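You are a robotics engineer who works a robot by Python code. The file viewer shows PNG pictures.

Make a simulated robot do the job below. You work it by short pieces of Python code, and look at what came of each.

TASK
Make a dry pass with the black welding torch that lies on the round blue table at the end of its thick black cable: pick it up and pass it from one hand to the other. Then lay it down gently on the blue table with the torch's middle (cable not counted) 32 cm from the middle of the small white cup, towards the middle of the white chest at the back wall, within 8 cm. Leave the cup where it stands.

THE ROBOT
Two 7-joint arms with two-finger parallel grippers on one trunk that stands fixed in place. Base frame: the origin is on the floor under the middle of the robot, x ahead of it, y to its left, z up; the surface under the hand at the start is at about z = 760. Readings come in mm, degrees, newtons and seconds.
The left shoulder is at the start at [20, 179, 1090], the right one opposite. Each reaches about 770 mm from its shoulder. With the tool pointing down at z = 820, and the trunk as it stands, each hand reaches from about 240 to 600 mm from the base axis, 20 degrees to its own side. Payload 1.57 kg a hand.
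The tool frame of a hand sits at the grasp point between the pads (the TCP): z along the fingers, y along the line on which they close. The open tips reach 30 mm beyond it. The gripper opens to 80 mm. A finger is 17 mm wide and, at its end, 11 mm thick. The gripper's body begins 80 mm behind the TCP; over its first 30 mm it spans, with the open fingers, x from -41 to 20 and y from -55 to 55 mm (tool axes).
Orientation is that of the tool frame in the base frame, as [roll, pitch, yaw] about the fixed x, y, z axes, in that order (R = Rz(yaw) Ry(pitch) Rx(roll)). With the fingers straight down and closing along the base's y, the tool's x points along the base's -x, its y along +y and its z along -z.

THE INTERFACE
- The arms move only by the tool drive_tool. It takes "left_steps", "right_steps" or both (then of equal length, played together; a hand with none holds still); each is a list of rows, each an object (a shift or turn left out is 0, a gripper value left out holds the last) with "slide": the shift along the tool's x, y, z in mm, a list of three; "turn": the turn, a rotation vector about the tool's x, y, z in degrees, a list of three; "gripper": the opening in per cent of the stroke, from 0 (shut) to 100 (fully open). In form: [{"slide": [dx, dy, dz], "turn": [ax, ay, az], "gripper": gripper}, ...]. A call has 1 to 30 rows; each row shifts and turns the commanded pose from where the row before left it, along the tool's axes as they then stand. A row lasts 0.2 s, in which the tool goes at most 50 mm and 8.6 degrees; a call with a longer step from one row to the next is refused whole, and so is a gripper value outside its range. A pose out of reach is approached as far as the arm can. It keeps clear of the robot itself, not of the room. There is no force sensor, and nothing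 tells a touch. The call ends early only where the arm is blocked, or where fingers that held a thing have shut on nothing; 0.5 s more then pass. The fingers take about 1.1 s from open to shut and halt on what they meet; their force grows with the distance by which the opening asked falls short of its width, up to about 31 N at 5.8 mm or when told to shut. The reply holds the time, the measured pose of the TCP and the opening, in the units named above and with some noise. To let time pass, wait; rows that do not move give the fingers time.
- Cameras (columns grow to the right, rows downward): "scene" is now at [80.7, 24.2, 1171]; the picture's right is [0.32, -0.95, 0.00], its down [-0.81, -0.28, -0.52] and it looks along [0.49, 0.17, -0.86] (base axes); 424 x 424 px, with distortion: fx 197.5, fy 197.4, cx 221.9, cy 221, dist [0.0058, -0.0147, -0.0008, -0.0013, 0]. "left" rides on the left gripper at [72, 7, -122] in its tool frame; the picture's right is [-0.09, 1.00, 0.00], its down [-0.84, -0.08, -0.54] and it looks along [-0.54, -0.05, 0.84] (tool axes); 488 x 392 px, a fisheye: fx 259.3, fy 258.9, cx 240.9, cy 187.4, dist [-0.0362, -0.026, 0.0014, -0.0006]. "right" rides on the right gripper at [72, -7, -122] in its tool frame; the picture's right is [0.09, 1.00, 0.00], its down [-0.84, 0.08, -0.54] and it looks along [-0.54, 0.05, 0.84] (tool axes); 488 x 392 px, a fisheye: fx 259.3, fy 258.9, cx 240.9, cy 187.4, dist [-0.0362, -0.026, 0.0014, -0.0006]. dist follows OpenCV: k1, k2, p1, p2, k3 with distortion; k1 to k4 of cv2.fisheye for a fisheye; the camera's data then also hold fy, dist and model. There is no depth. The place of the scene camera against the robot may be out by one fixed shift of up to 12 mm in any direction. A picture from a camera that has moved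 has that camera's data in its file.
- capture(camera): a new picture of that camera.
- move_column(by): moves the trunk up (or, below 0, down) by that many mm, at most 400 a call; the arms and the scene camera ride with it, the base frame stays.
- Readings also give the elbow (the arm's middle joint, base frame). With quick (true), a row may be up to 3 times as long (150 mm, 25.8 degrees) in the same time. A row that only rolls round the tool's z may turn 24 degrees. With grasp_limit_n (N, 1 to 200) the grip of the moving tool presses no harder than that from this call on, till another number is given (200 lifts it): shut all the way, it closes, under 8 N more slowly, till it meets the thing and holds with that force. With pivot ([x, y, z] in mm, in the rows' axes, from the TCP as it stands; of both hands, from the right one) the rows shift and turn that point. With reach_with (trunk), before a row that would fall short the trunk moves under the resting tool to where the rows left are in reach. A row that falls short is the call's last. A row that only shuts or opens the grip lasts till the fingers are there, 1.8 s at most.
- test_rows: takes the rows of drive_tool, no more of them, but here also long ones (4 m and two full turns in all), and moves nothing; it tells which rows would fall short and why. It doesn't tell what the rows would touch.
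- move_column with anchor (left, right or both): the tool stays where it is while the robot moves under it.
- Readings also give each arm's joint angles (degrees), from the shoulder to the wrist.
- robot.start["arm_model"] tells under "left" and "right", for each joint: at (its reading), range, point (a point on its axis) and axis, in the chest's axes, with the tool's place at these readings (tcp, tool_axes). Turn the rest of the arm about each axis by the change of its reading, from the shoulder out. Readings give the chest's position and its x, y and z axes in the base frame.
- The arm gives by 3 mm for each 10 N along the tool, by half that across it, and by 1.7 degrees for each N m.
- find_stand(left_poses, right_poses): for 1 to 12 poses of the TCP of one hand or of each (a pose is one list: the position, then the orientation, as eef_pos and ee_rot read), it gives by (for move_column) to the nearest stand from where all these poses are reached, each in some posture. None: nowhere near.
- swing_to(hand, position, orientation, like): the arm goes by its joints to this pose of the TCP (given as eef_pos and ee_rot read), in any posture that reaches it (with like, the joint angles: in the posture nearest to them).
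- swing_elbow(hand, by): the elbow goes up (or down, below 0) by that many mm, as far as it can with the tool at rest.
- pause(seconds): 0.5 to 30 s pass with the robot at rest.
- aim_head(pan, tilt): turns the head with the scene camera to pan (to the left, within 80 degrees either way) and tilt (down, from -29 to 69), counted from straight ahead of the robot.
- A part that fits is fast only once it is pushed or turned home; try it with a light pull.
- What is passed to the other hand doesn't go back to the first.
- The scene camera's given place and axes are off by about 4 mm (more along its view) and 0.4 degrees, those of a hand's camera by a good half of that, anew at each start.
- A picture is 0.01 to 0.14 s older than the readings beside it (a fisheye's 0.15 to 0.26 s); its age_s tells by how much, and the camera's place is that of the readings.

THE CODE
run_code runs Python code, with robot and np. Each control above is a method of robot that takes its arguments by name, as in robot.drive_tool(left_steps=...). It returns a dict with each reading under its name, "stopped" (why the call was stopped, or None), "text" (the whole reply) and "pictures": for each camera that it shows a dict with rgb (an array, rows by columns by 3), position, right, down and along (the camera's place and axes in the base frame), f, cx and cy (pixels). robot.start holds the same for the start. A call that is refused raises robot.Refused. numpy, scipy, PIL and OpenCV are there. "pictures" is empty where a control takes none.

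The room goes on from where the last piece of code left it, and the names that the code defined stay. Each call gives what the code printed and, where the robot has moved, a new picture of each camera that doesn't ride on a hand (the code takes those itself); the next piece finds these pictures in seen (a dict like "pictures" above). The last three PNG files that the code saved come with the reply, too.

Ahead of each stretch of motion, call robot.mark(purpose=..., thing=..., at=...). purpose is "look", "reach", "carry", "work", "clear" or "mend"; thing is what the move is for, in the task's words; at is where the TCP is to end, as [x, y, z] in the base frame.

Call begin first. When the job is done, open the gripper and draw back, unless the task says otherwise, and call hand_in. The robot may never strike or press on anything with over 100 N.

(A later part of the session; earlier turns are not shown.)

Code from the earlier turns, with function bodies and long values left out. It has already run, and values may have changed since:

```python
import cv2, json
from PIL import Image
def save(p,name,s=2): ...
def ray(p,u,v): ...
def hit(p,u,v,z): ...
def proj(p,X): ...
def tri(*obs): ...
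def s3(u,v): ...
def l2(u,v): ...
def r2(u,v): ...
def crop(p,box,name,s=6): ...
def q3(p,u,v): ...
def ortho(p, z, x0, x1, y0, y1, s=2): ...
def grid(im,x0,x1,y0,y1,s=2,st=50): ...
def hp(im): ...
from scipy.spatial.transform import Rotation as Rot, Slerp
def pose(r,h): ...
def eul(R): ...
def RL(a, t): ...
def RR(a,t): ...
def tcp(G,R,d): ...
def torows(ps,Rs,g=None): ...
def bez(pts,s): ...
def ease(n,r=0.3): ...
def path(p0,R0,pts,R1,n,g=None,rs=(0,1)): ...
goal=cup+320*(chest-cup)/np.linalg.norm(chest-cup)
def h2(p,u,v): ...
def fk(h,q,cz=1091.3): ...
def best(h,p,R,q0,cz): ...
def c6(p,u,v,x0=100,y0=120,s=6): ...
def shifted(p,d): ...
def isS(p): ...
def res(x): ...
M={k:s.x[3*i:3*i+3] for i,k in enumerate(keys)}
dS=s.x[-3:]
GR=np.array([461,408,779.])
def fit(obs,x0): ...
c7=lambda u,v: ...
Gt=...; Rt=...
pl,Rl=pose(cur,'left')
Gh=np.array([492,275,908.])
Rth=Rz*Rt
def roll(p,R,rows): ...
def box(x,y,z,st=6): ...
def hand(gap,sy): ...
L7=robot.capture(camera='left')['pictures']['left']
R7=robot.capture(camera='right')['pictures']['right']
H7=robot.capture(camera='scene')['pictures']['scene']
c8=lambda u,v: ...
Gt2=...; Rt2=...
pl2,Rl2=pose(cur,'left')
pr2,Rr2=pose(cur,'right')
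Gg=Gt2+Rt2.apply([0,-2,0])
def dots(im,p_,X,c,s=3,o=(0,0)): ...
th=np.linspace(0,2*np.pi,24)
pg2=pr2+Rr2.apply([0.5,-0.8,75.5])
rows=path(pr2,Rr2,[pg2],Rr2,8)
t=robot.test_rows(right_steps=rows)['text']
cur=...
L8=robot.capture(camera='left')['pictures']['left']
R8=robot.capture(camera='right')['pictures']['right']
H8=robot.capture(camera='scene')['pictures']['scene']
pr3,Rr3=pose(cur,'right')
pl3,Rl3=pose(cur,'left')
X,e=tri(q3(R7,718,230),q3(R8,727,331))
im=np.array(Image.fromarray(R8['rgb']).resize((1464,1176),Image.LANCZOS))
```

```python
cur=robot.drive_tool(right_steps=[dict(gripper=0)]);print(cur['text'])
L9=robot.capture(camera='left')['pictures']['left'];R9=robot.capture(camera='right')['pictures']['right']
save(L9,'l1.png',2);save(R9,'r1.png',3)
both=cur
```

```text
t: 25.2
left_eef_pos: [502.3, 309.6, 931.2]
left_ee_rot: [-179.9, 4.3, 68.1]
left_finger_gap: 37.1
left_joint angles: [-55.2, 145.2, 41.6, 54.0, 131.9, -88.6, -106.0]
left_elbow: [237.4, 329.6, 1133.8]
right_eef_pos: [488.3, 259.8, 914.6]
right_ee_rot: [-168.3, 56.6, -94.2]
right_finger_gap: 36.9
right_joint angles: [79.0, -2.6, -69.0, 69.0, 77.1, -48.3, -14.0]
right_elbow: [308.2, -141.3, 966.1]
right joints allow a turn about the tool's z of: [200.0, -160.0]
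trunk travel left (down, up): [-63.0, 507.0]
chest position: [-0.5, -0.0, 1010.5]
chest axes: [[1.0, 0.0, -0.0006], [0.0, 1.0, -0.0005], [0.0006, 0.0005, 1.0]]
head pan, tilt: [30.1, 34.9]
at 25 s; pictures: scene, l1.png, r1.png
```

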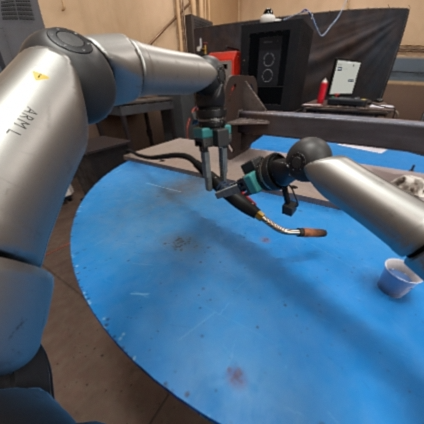

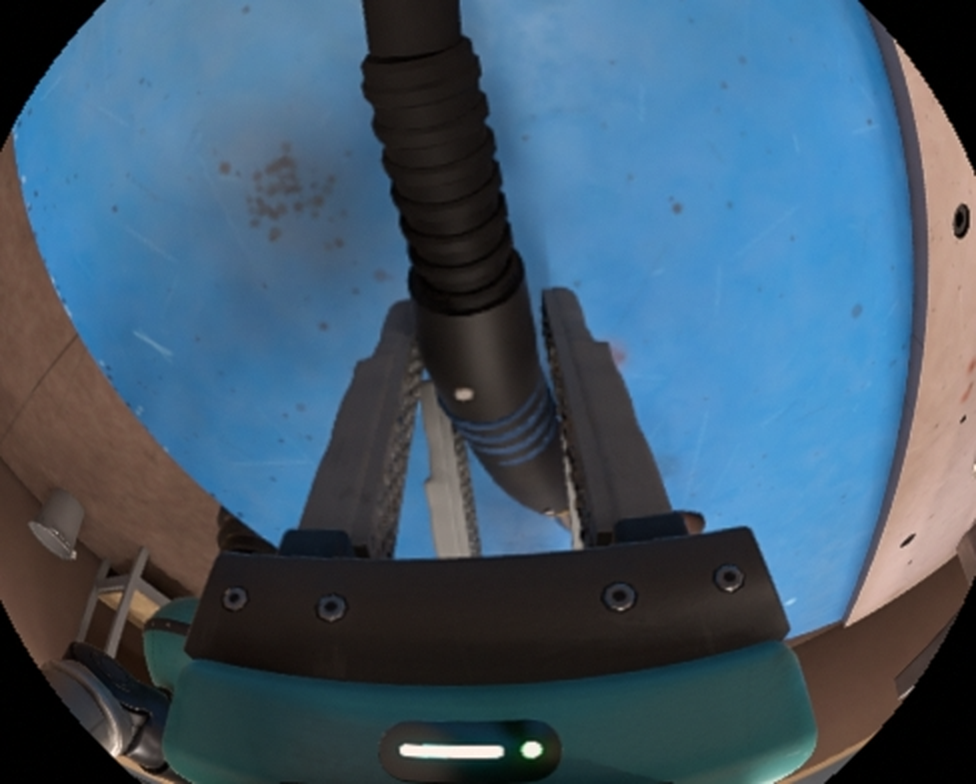

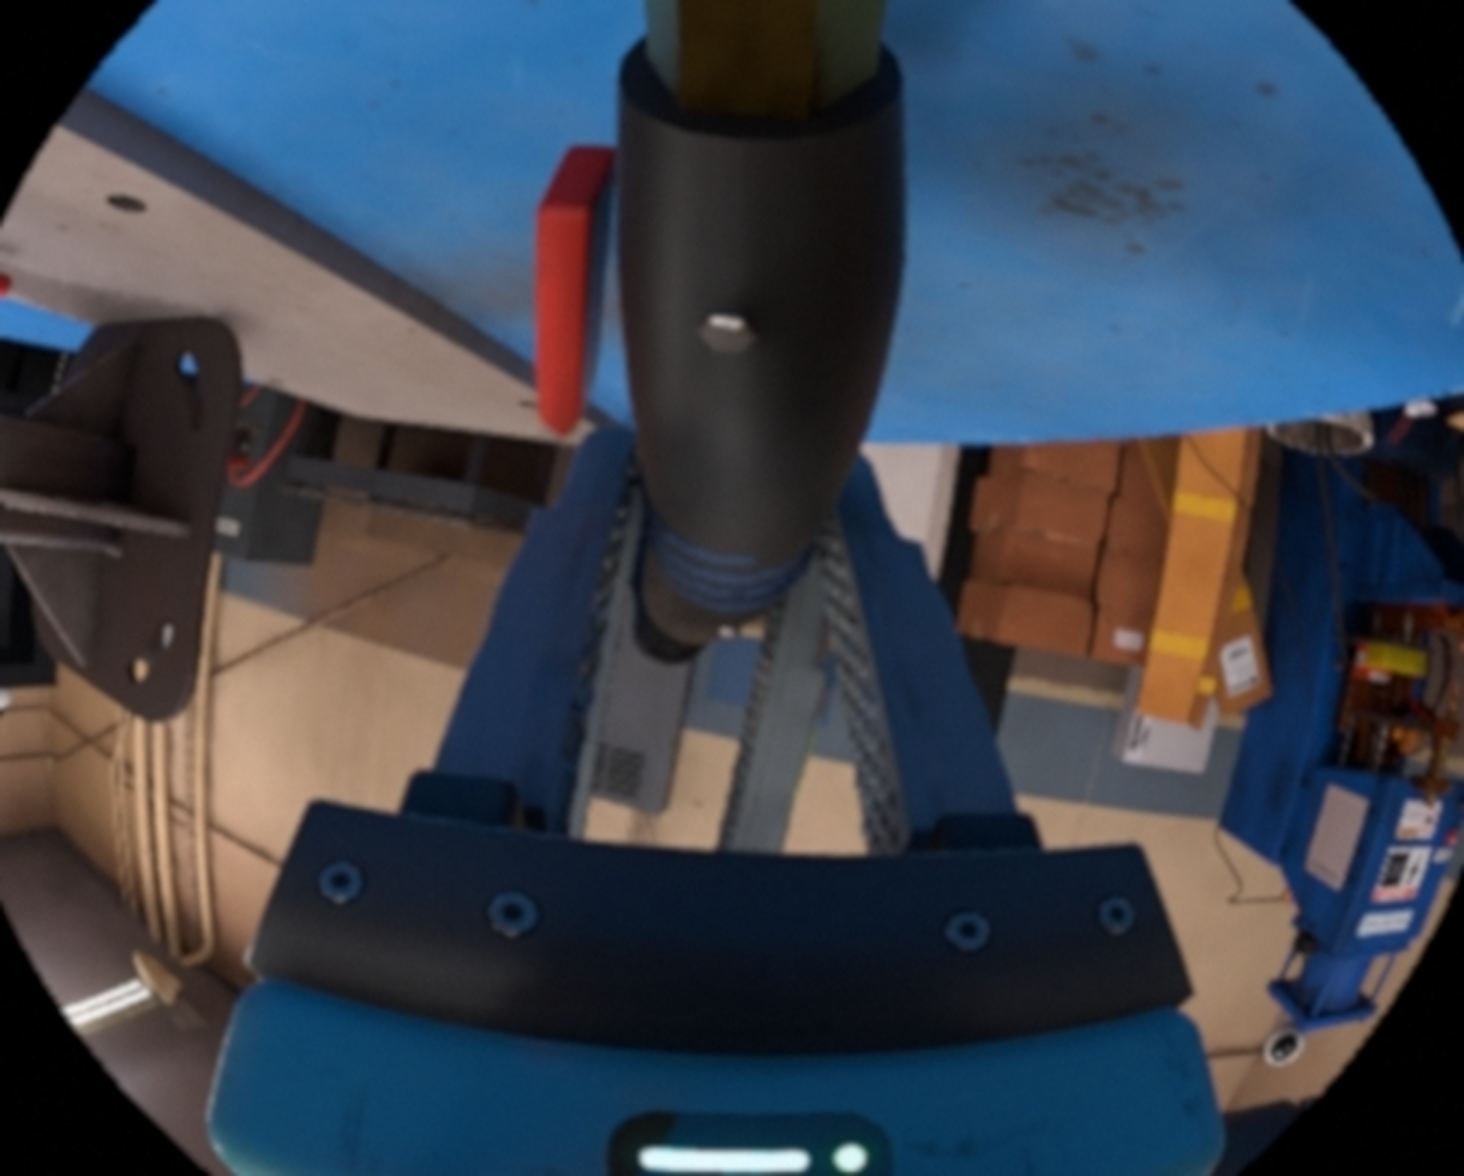

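```python
pl,Rl=pose(cur,'left')
pe=np.array([395,395,1005.]);Re=RL(10,0)
rows=path(pl,Rl,[pl+[2,5,60],pl+[3,12,100],pl+[-30,40,80],pe],Re,13,100,rs=(0.3,1))
print([ (a-pl).round().tolist() for a,_ in roll(pl,Rl,rows)])
rows=[dict(gripper=100)]+rows
t=robot.test_rows(left_steps=rows)['text'];print(t)
if 'every row' in t:
    robot.mark(purpose='clear',thing='black welding torch',at=pe.tolist())
    cur=robot.drive_tool(left_steps=rows);print(cur['text'])
    L10=robot.capture(camera='left')['pictures']['left'];R10=robot.capture(camera='right')['pictures']['right']
    save(L10,'l1.png',2);save(R10,'r1.png',3)
    H10=robot.capture(camera='scene')['pictures']['scene'];crop(H10,(110,80,360,280),'h3.png',6)
```

```text
[[0.0, 0.0, 0.0], [0.0, 0.0, 5.0], [1.0, 2.0, 17.0], [1.0, 4.0, 34.0], [-0.0, 7.0, 51.0], [-3.0, 12.0, 64.0], [-9.0, 17.0, 74.0], [-17.0, 25.0, 79.0], [-29.0, 35.0, 82.0], [-45.0, 46.0, 81.0], [-65.0, 59.0, 79.0], [-86.0, 72.0, 76.0], [-101.0, 82.0, 74.0], [-107.0, 85.0, 74.0]]
every row is in reach
t: 29.1
left_eef_pos: [392.9, 395.0, 1004.9]
left_ee_rot: [179.5, 0.0, 80.1]
left_finger_gap: 79.4
left_joint angles: [-33.5, 122.3, 45.9, 76.1, 114.5, -102.6, -90.0]
left_elbow: [131.9, 416.9, 1142.5]
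right_eef_pos: [488.5, 259.3, 912.8]
right_ee_rot: [-169.0, 56.3, -94.7]
right_finger_gap: 36.9
right_joint angles: [79.1, -3.0, -69.1, 68.3, 77.3, -48.7, -14.1]
right_elbow: [306.8, -139.7, 965.4]
left joints allow a turn about the tool's z of: [80.0, -280.0]
trunk travel left (down, up): [-63.0, 507.0]
chest position: [0.4, -0.2, 1010.6]
chest axes: [[1.0, 0.0, -0.0004], [0.0, 1.0, -0.0005], [0.0004, 0.0005, 1.0]]
head pan, tilt: [30.1, 34.9]
at 29 s; pictures: scene, l1.png, r1.png, h3.png
```

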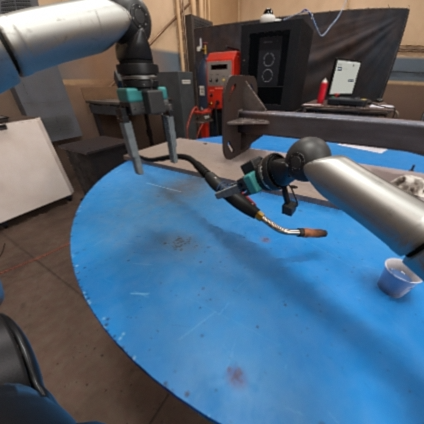

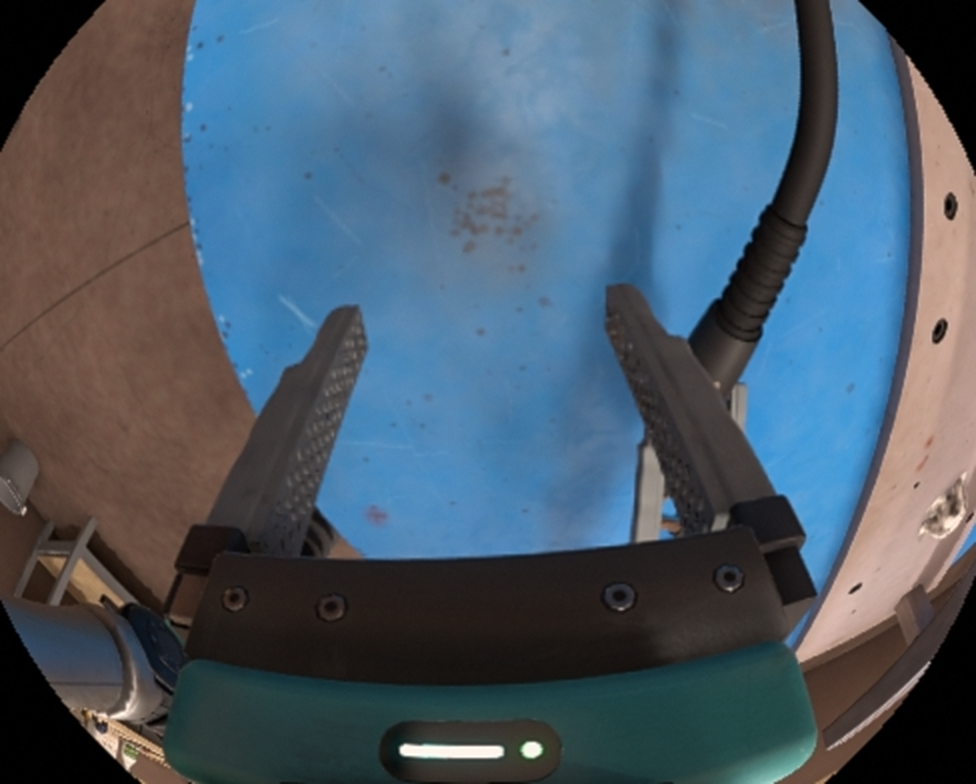

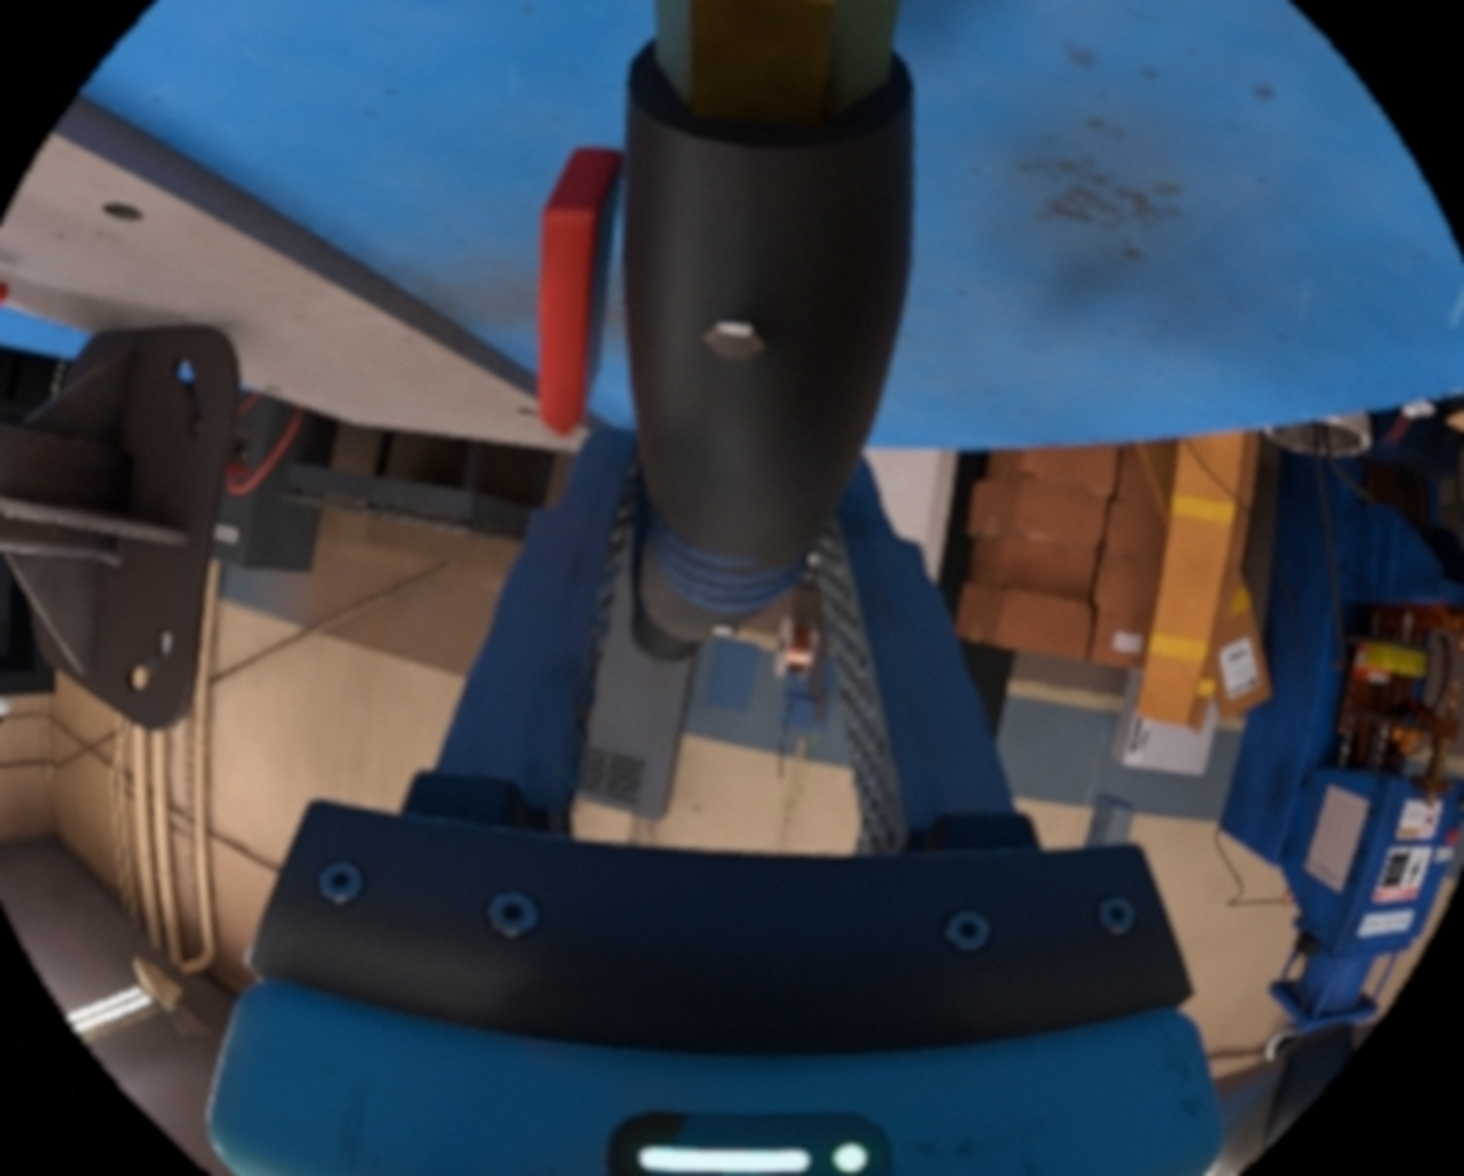

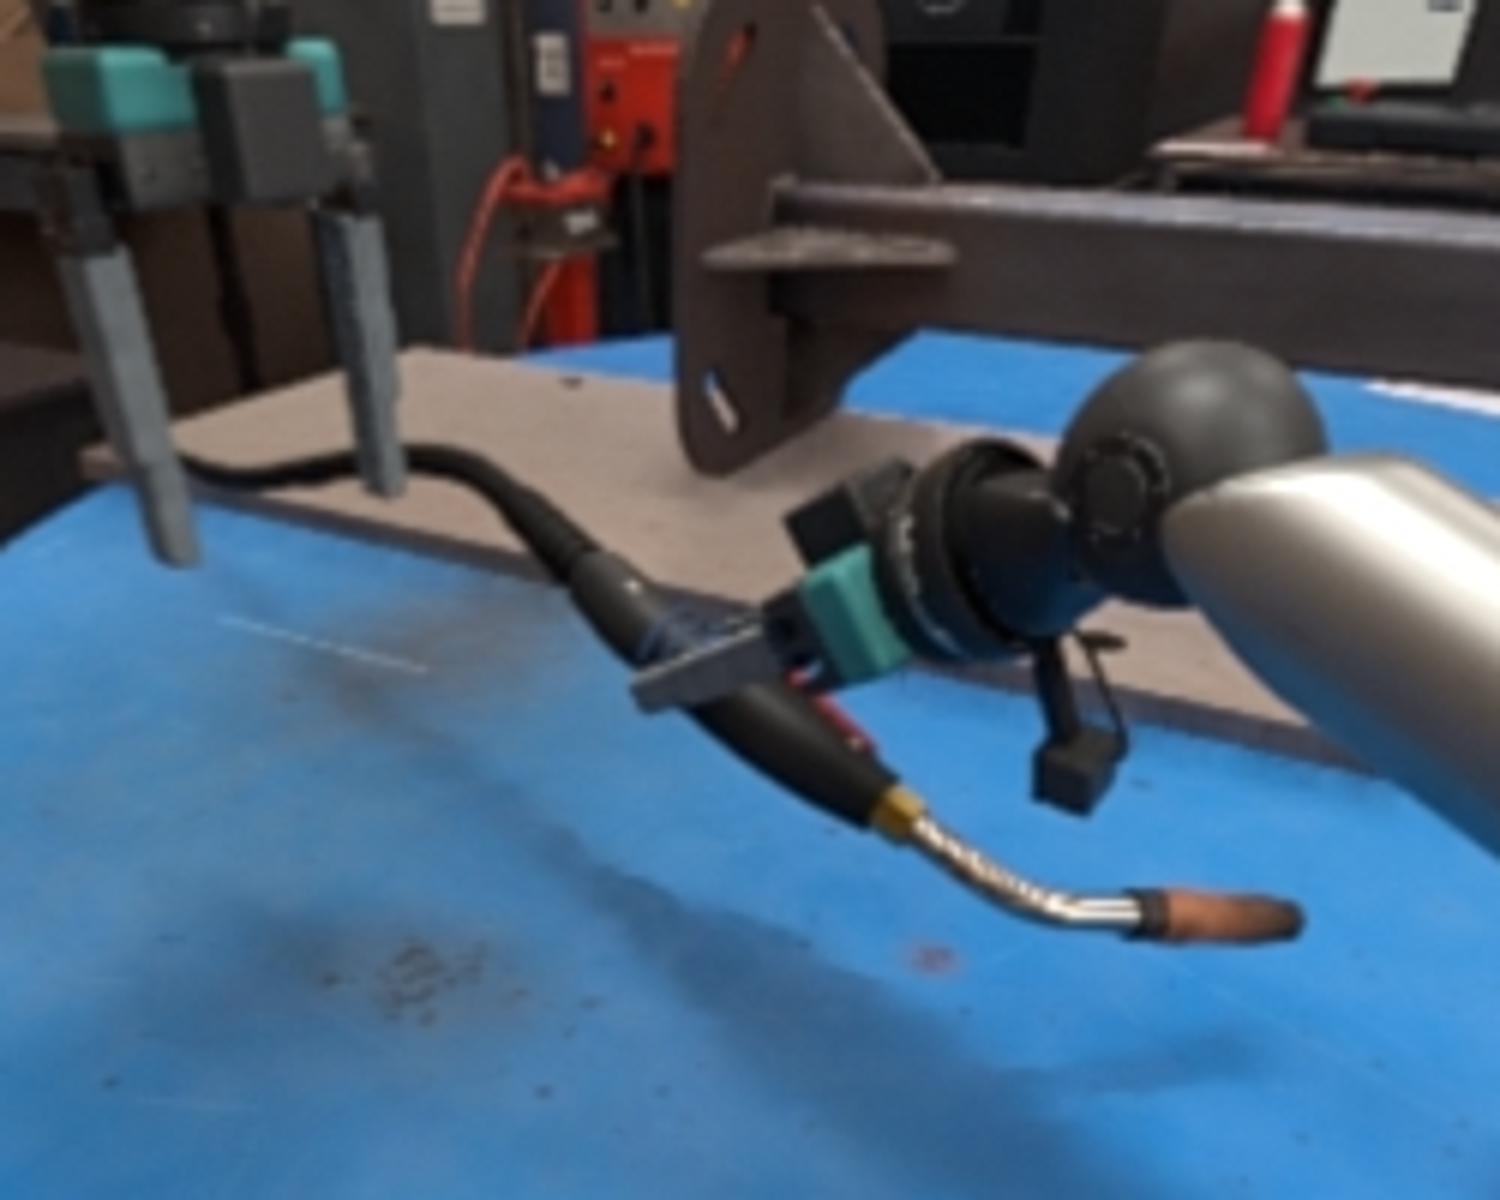

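```python
prb,Rrb=pose(both,'right')
Gtool=Rrb.inv().apply(Gt2+[0,-.3,-.1]-prb);Rtool=Rrb.inv()*Rt2
pr,Rr_=pose(cur,'right')
Rtf=Rot.from_euler('z',-12,degrees=True);Rf=Rtf*Rtool.inv()
Gf=np.array([516,252,779.]);pf=Gf-Rf.apply(Gtool)
print(pf,eul(Rf),'lowest finger corner',(pf+Rf.apply([8.5,0,30]))[2])
for m in [(502,344),(502,313),(470,370),(470,330),(485,340)]:
    q=Gf+Rtf.apply(np.r_[m,779]-GR);print(m,q.round(),np.linalg.norm(q[:2]-goal).round())
rows=path(pr,Rr_,[pf+[-3,0,60],pf+[0,0,12]],Rf,14,rs=(0.05,1))
t=robot.test_rows(right_steps=rows+torows([pf+[0,0,12],pf-[0,0,3]],[Rf,Rf]))['text'];print(t)
if 'every row' in t:
    robot.mark(purpose='carry',thing='black welding torch',at=pf.round().tolist())
    cur=robot.drive_tool(right_steps=rows);print(cur['text'])
    L11=robot.capture(camera='left')['pictures']['left'];R11=robot.capture(camera='right')['pictures']['right']
    save(L11,'l1.png',2);save(R11,'r1.png',3)
    H11=robot.capture(camera='scene')['pictures']['scene'];crop(H11,(110,120,360,300),'h3.png',6)
```

```text
[513.51981564 243.05758905 792.78472864] [180.0, 37.9, -104.8] lowest finger corner 763.898506246365
(502, 344) [543. 181. 779.] 16.0
(502, 313) [536. 151. 779.] 35.0
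(470, 370) [517. 213. 779.] 30.0
(470, 330) [509. 174. 779.] 22.0
(485, 340) [525. 180. 779.] 5.0
every row is in reach
t: 33.0
left_eef_pos: [393.4, 394.6, 1005.0]
left_ee_rot: [179.6, 0.0, 80.0]
left_finger_gap: 79.4
left_joint angles: [-33.7, 122.4, 45.9, 76.0, 114.5, -102.6, -90.1]
left_elbow: [132.1, 411.1, 1143.5]
right_eef_pos: [515.6, 242.1, 807.8]
right_ee_rot: [-179.5, 38.4, -104.3]
right_finger_gap: 36.3
right_joint angles: [78.9, -15.7, -72.4, 37.1, 84.6, -58.9, -29.5]
right_elbow: [290.0, -73.4, 968.0]
right joints allow a turn about the tool's z of: [200.0, -140.0]
trunk travel left (down, up): [-63.0, 507.0]
chest position: [0.7, 1.2, 1010.6]
chest axes: [[1.0, 0.0, -0.0004], [0.0, 1.0, -0.0003], [0.0004, 0.0003, 1.0]]
head pan, tilt: [30.1, 34.9]
at 33 s; pictures: scene, l1.png, r1.png, h3.png
```

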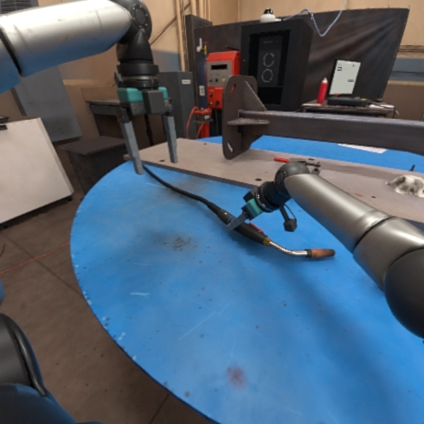

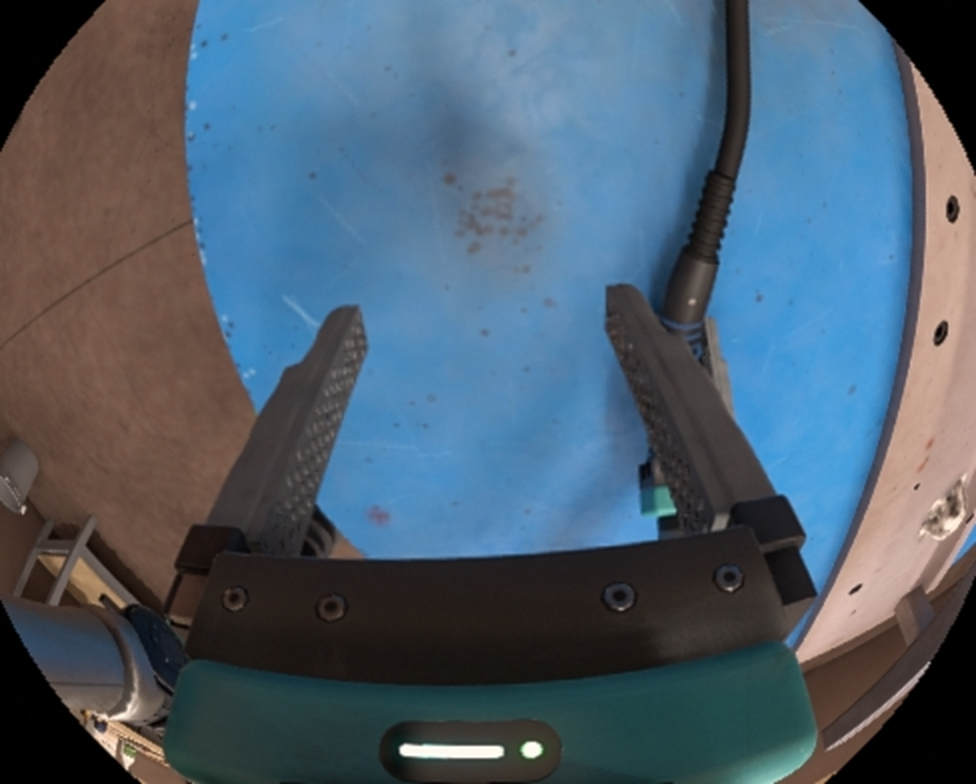

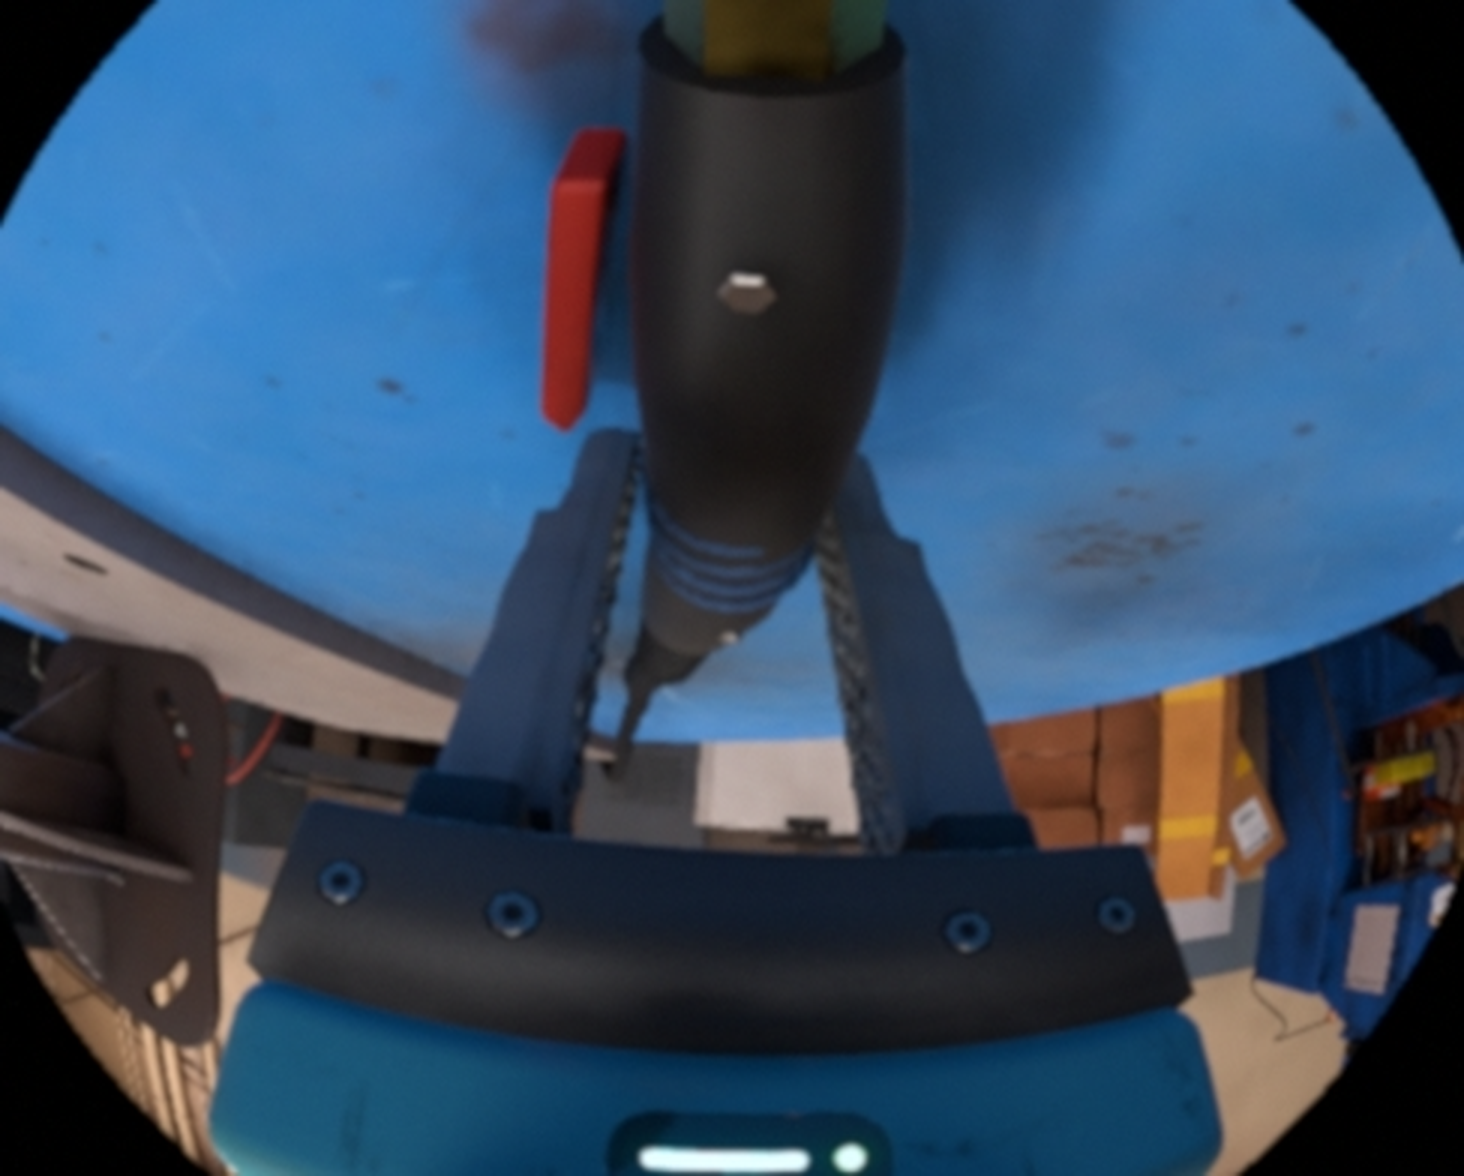

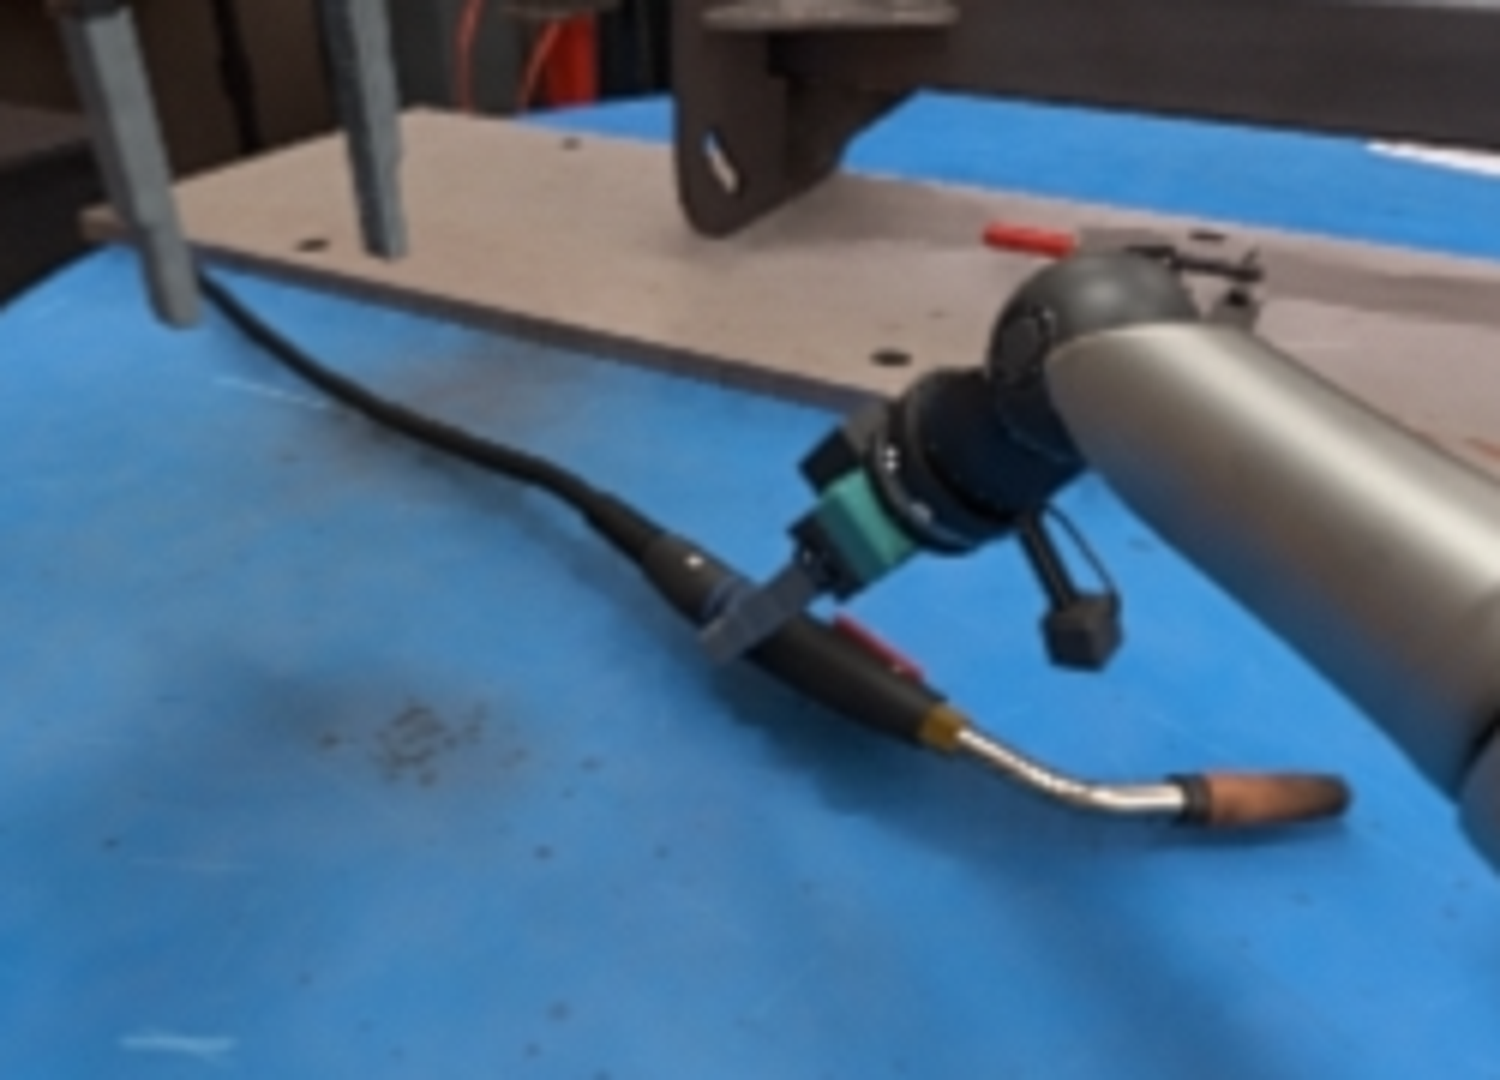

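```python
pr,Rr_=pose(cur,'right')
rows=path(pr,Rr_,[pr+[0,0,-17]],Rr_,6)
t=robot.test_rows(right_steps=rows)['text'];print(t)
if 'every row' in t:
    cur=robot.drive_tool(right_steps=rows);print(cur['text'])
    L12=robot.capture(camera='left')['pictures']['left'];R12=robot.capture(camera='right')['pictures']['right']
    crop(L12,(290,60,410,220),'l1.png',6);save(R12,'r1.png',3)
    H12=robot.capture(camera='scene')['pictures']['scene'];crop(H12,(110,120,360,300),'h3.png',6)
```

```text
every row is in reach
t: 34.4
left_eef_pos: [392.9, 394.9, 1004.5]
left_ee_rot: [179.6, 0.0, 80.0]
left_finger_gap: 79.4
left_joint angles: [-33.7, 122.4, 45.9, 76.0, 114.5, -102.5, -90.1]
left_elbow: [132.1, 411.1, 1143.5]
right_eef_pos: [516.1, 243.3, 794.8]
right_ee_rot: [-179.3, 38.2, -104.0]
right_finger_gap: 36.1
right_joint angles: [77.6, -16.5, -72.5, 35.3, 84.2, -58.0, -31.1]
right_elbow: [286.0, -73.6, 958.6]
right joints allow a turn about the tool's z of: [200.0, -140.0]
trunk travel left (down, up): [-63.0, 507.0]
chest position: [0.2, 1.0, 1010.7]
chest axes: [[1.0, 0.0, 0.0002], [0.0, 1.0, 0.0], [-0.0002, 0.0, 1.0]]
head pan, tilt: [30.1, 34.9]
at 34 s; pictures: scene, l1.png, r1.png, h3.png
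```

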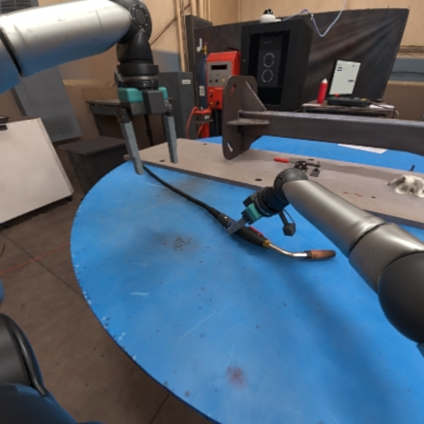

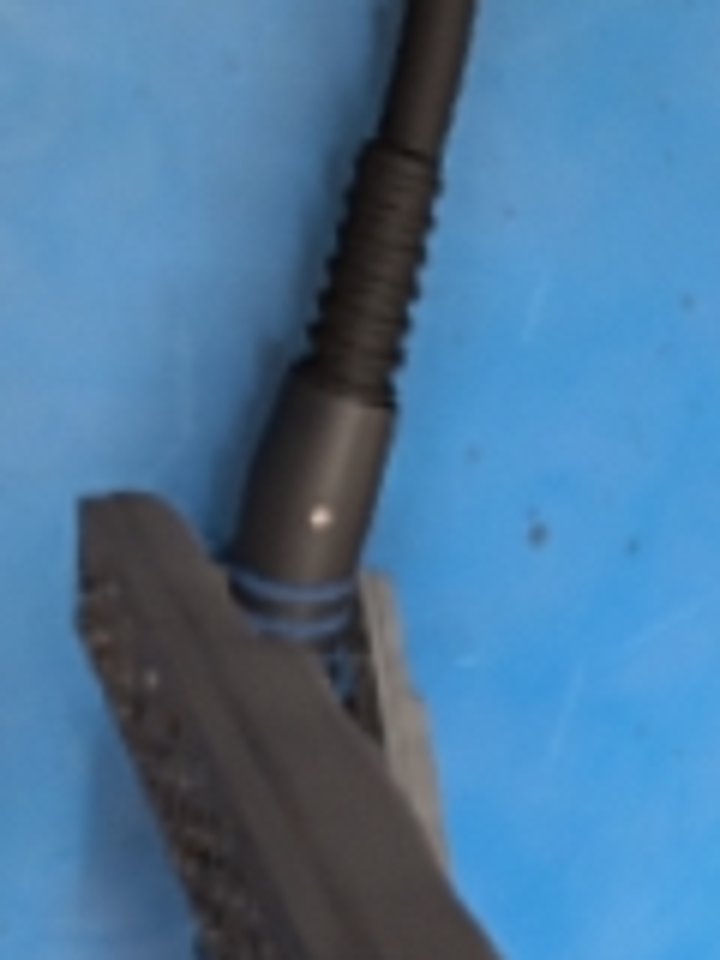

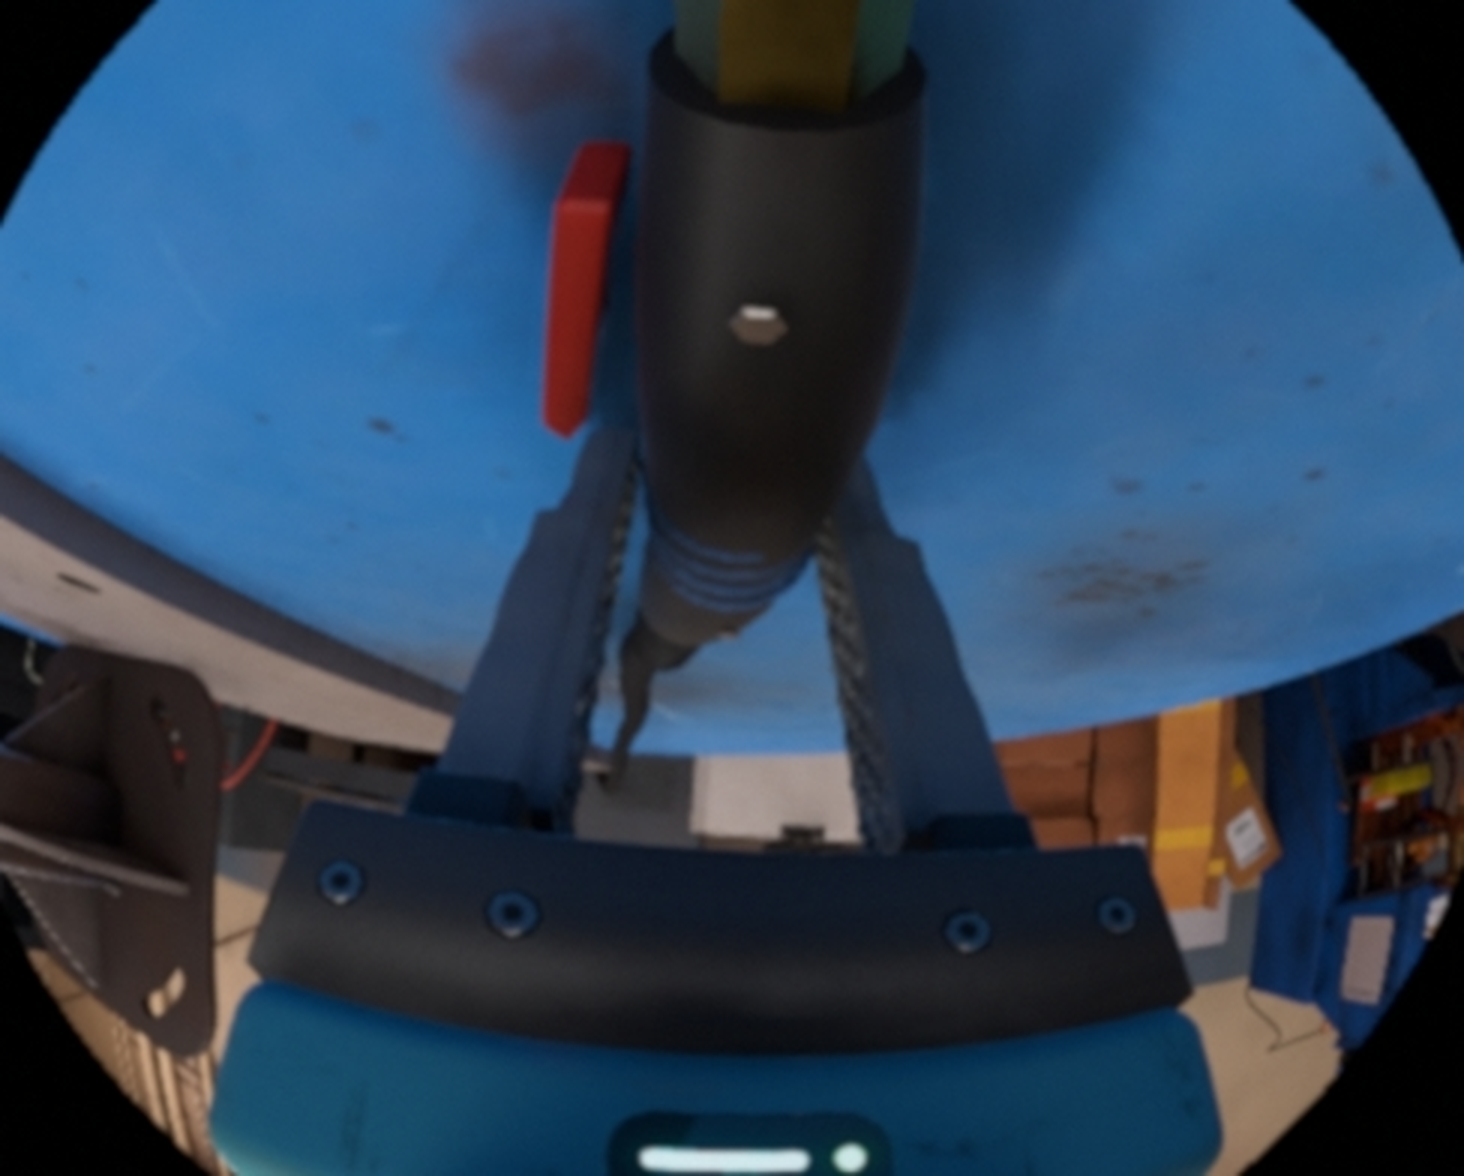

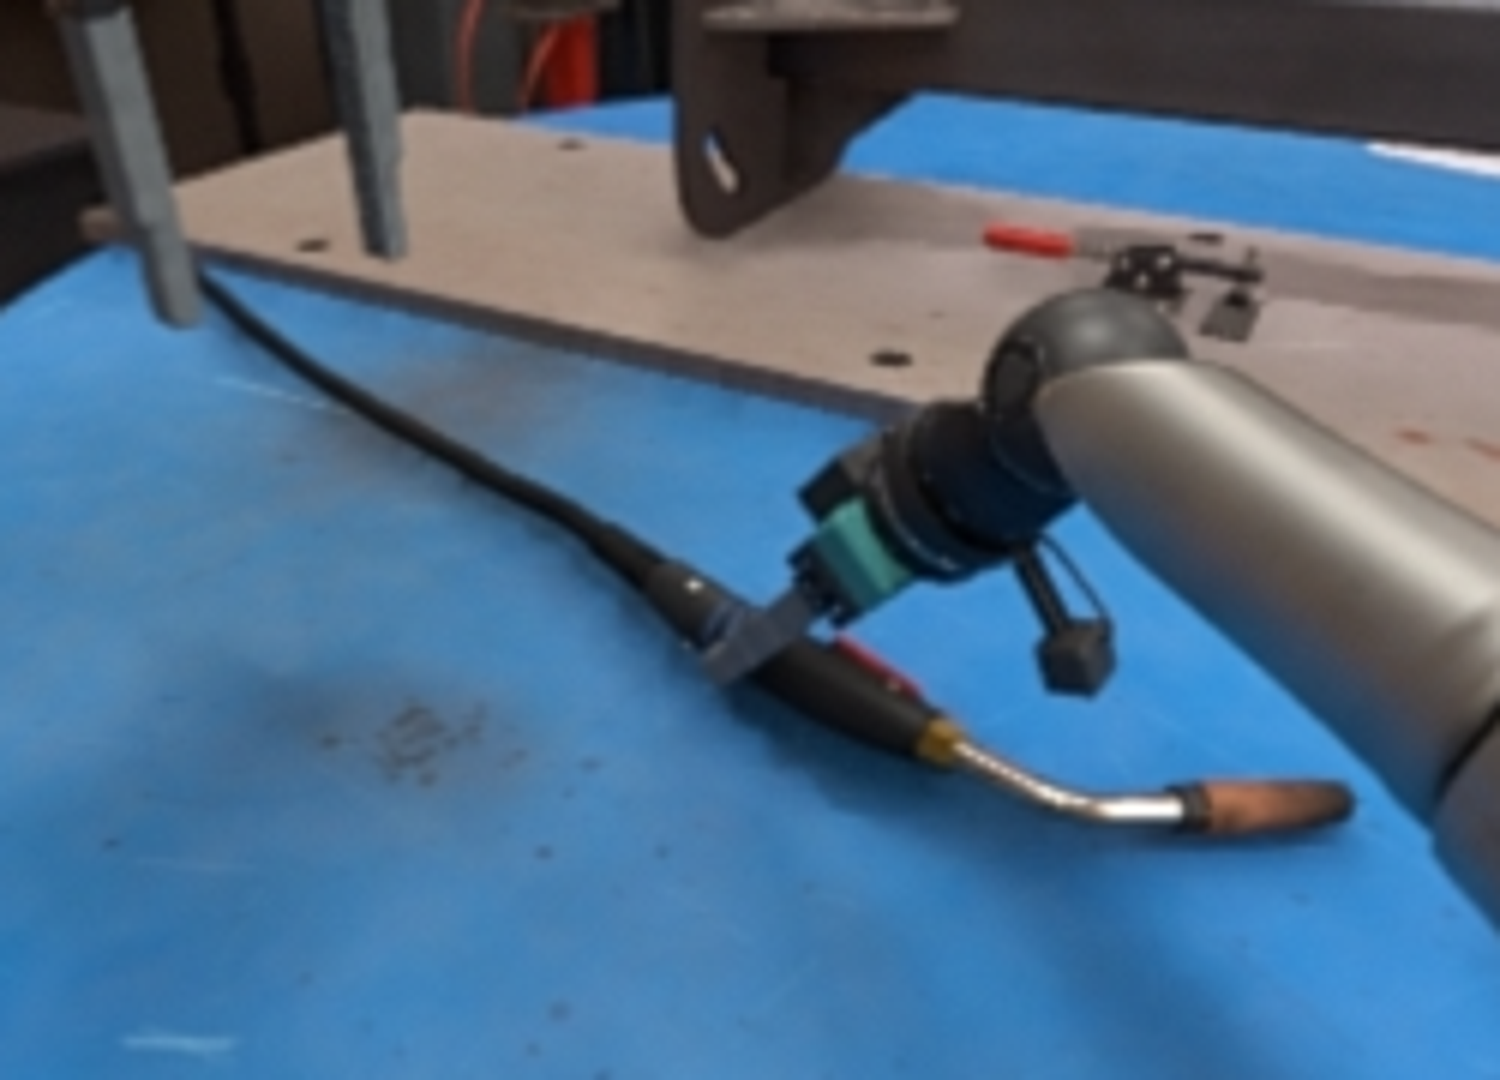

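```python
Hs=shifted(H12,dS);c9=lambda u,v:c6(Hs,u,v,110,120)
print('rs',tri(c9(694,585),c6(L12,320,517,290,60)),M['rs'])
print('fs',tri(c9(895,685),q3(R12,758,326)),M['fs'])
pr,Rr_=pose(cur,'right');print('G',pr+Rr_.apply(Gtool))
# table height seen by right camera against left camera
print('speck',tri(q3(R12,380,425),c6(L12,538,535,290,60)), hit(*q3(R12,380,425),760),hit(*q3(R11,389,385),760),hit(*c6(L12,538,535,290,60),760))
```

```text
rs (array([519.6, 290.8, 802.4]), [0.6, 0.6]) [459.75400066 445.68126793 798.0606337 ]
fs (array([500.7, 175.8, 797.6]), [0.4, 0.4]) [463.41397083 329.34070721 796.81401752]
G [518.66906232 252.2860973  781.06003108]
speck (array([604.2, 247.5, 761.3]), [1.5, 1.5]) [608.3715396  250.62836131 760.        ] [609.75146018 252.12366289 760.        ] [603.2690388  247.65628489 760.        ]
at 34 s; pictures: none, as the robot has not moved
```

```python
dn=Rr_.inv().apply([0,0,-1.2]).tolist()
cur=robot.drive_tool(right_steps=[dict(slide=dn),dict(slide=dn)]);print(cur['right_eef_pos'],cur['right_ee_rot'],cur['stopped'])
pr,Rr_=pose(cur,'right')
pe=np.array([425,95,965.])
rows=[dict(gripper=45),dict(gripper=52),dict(gripper=85)]+path(pr,Rr_,[pr+Rr_.apply([-15,0,-70]),pr+Rr_.apply([-25,0,-150]),pe],RR(20,25),13,100,rs=(0.3,1))
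t=robot.test_rows(right_steps=rows)['text'];print(t)
if 'every row' in t:
    robot.mark(purpose='clear',thing='black welding torch',at=pe.tolist())
    cur=robot.drive_tool(right_steps=rows);print(cur['text'])
    L13=robot.capture(camera='left')['pictures']['left'];R13=robot.capture(camera='right')['pictures']['right']
    H13=robot.capture(camera='scene')['pictures']['scene'];save(H13,'h3.png',3);save(R13,'r1.png',2)
    B=(420,640,-200,420)
    ims=[]
    for p_ in (shifted(H13,dS),R13):
        im=grid(ortho(p_,779,*B),*B);c=(int((B[3]-goal[1])*2),int((B[1]-goal[0])*2));cv2.circle(im,c,160,(0,255,0),1);cv2.circle(im,c,4,(0,255,0),-1);ims.append(im)
    Image.fromarray(np.vstack(ims)).save('a.png')
```

```text
[514.6, 242.9, 793.0] [-179.0, 38.3, -103.8] None
every row is in reach
t: 40.0
left_eef_pos: [393.0, 395.0, 1004.4]
left_ee_rot: [179.6, 0.0, 80.0]
left_finger_gap: 79.4
left_joint angles: [-33.6, 122.4, 45.9, 76.0, 114.6, -102.6, -90.1]
left_elbow: [130.1, 413.2, 1145.0]
right_eef_pos: [425.7, 96.1, 960.7]
right_ee_rot: [179.4, 25.1, -110.4]
right_finger_gap: 79.5
right_joint angles: [94.9, 13.3, -68.7, 87.2, 91.9, -87.5, 5.6]
right_elbow: [307.4, -219.4, 1044.7]
right joints allow a turn about the tool's z of: [170.0, -170.0]
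trunk travel left (down, up): [-63.0, 507.0]
chest position: [0.4, 1.0, 1010.2]
chest axes: [[1.0, 0.0, 0.0], [0.0, 1.0, 0.0], [0.0, 0.0, 1.0]]
head pan, tilt: [30.1, 34.9]
at 40 s; pictures: scene, h3.png, r1.png, a.png
```

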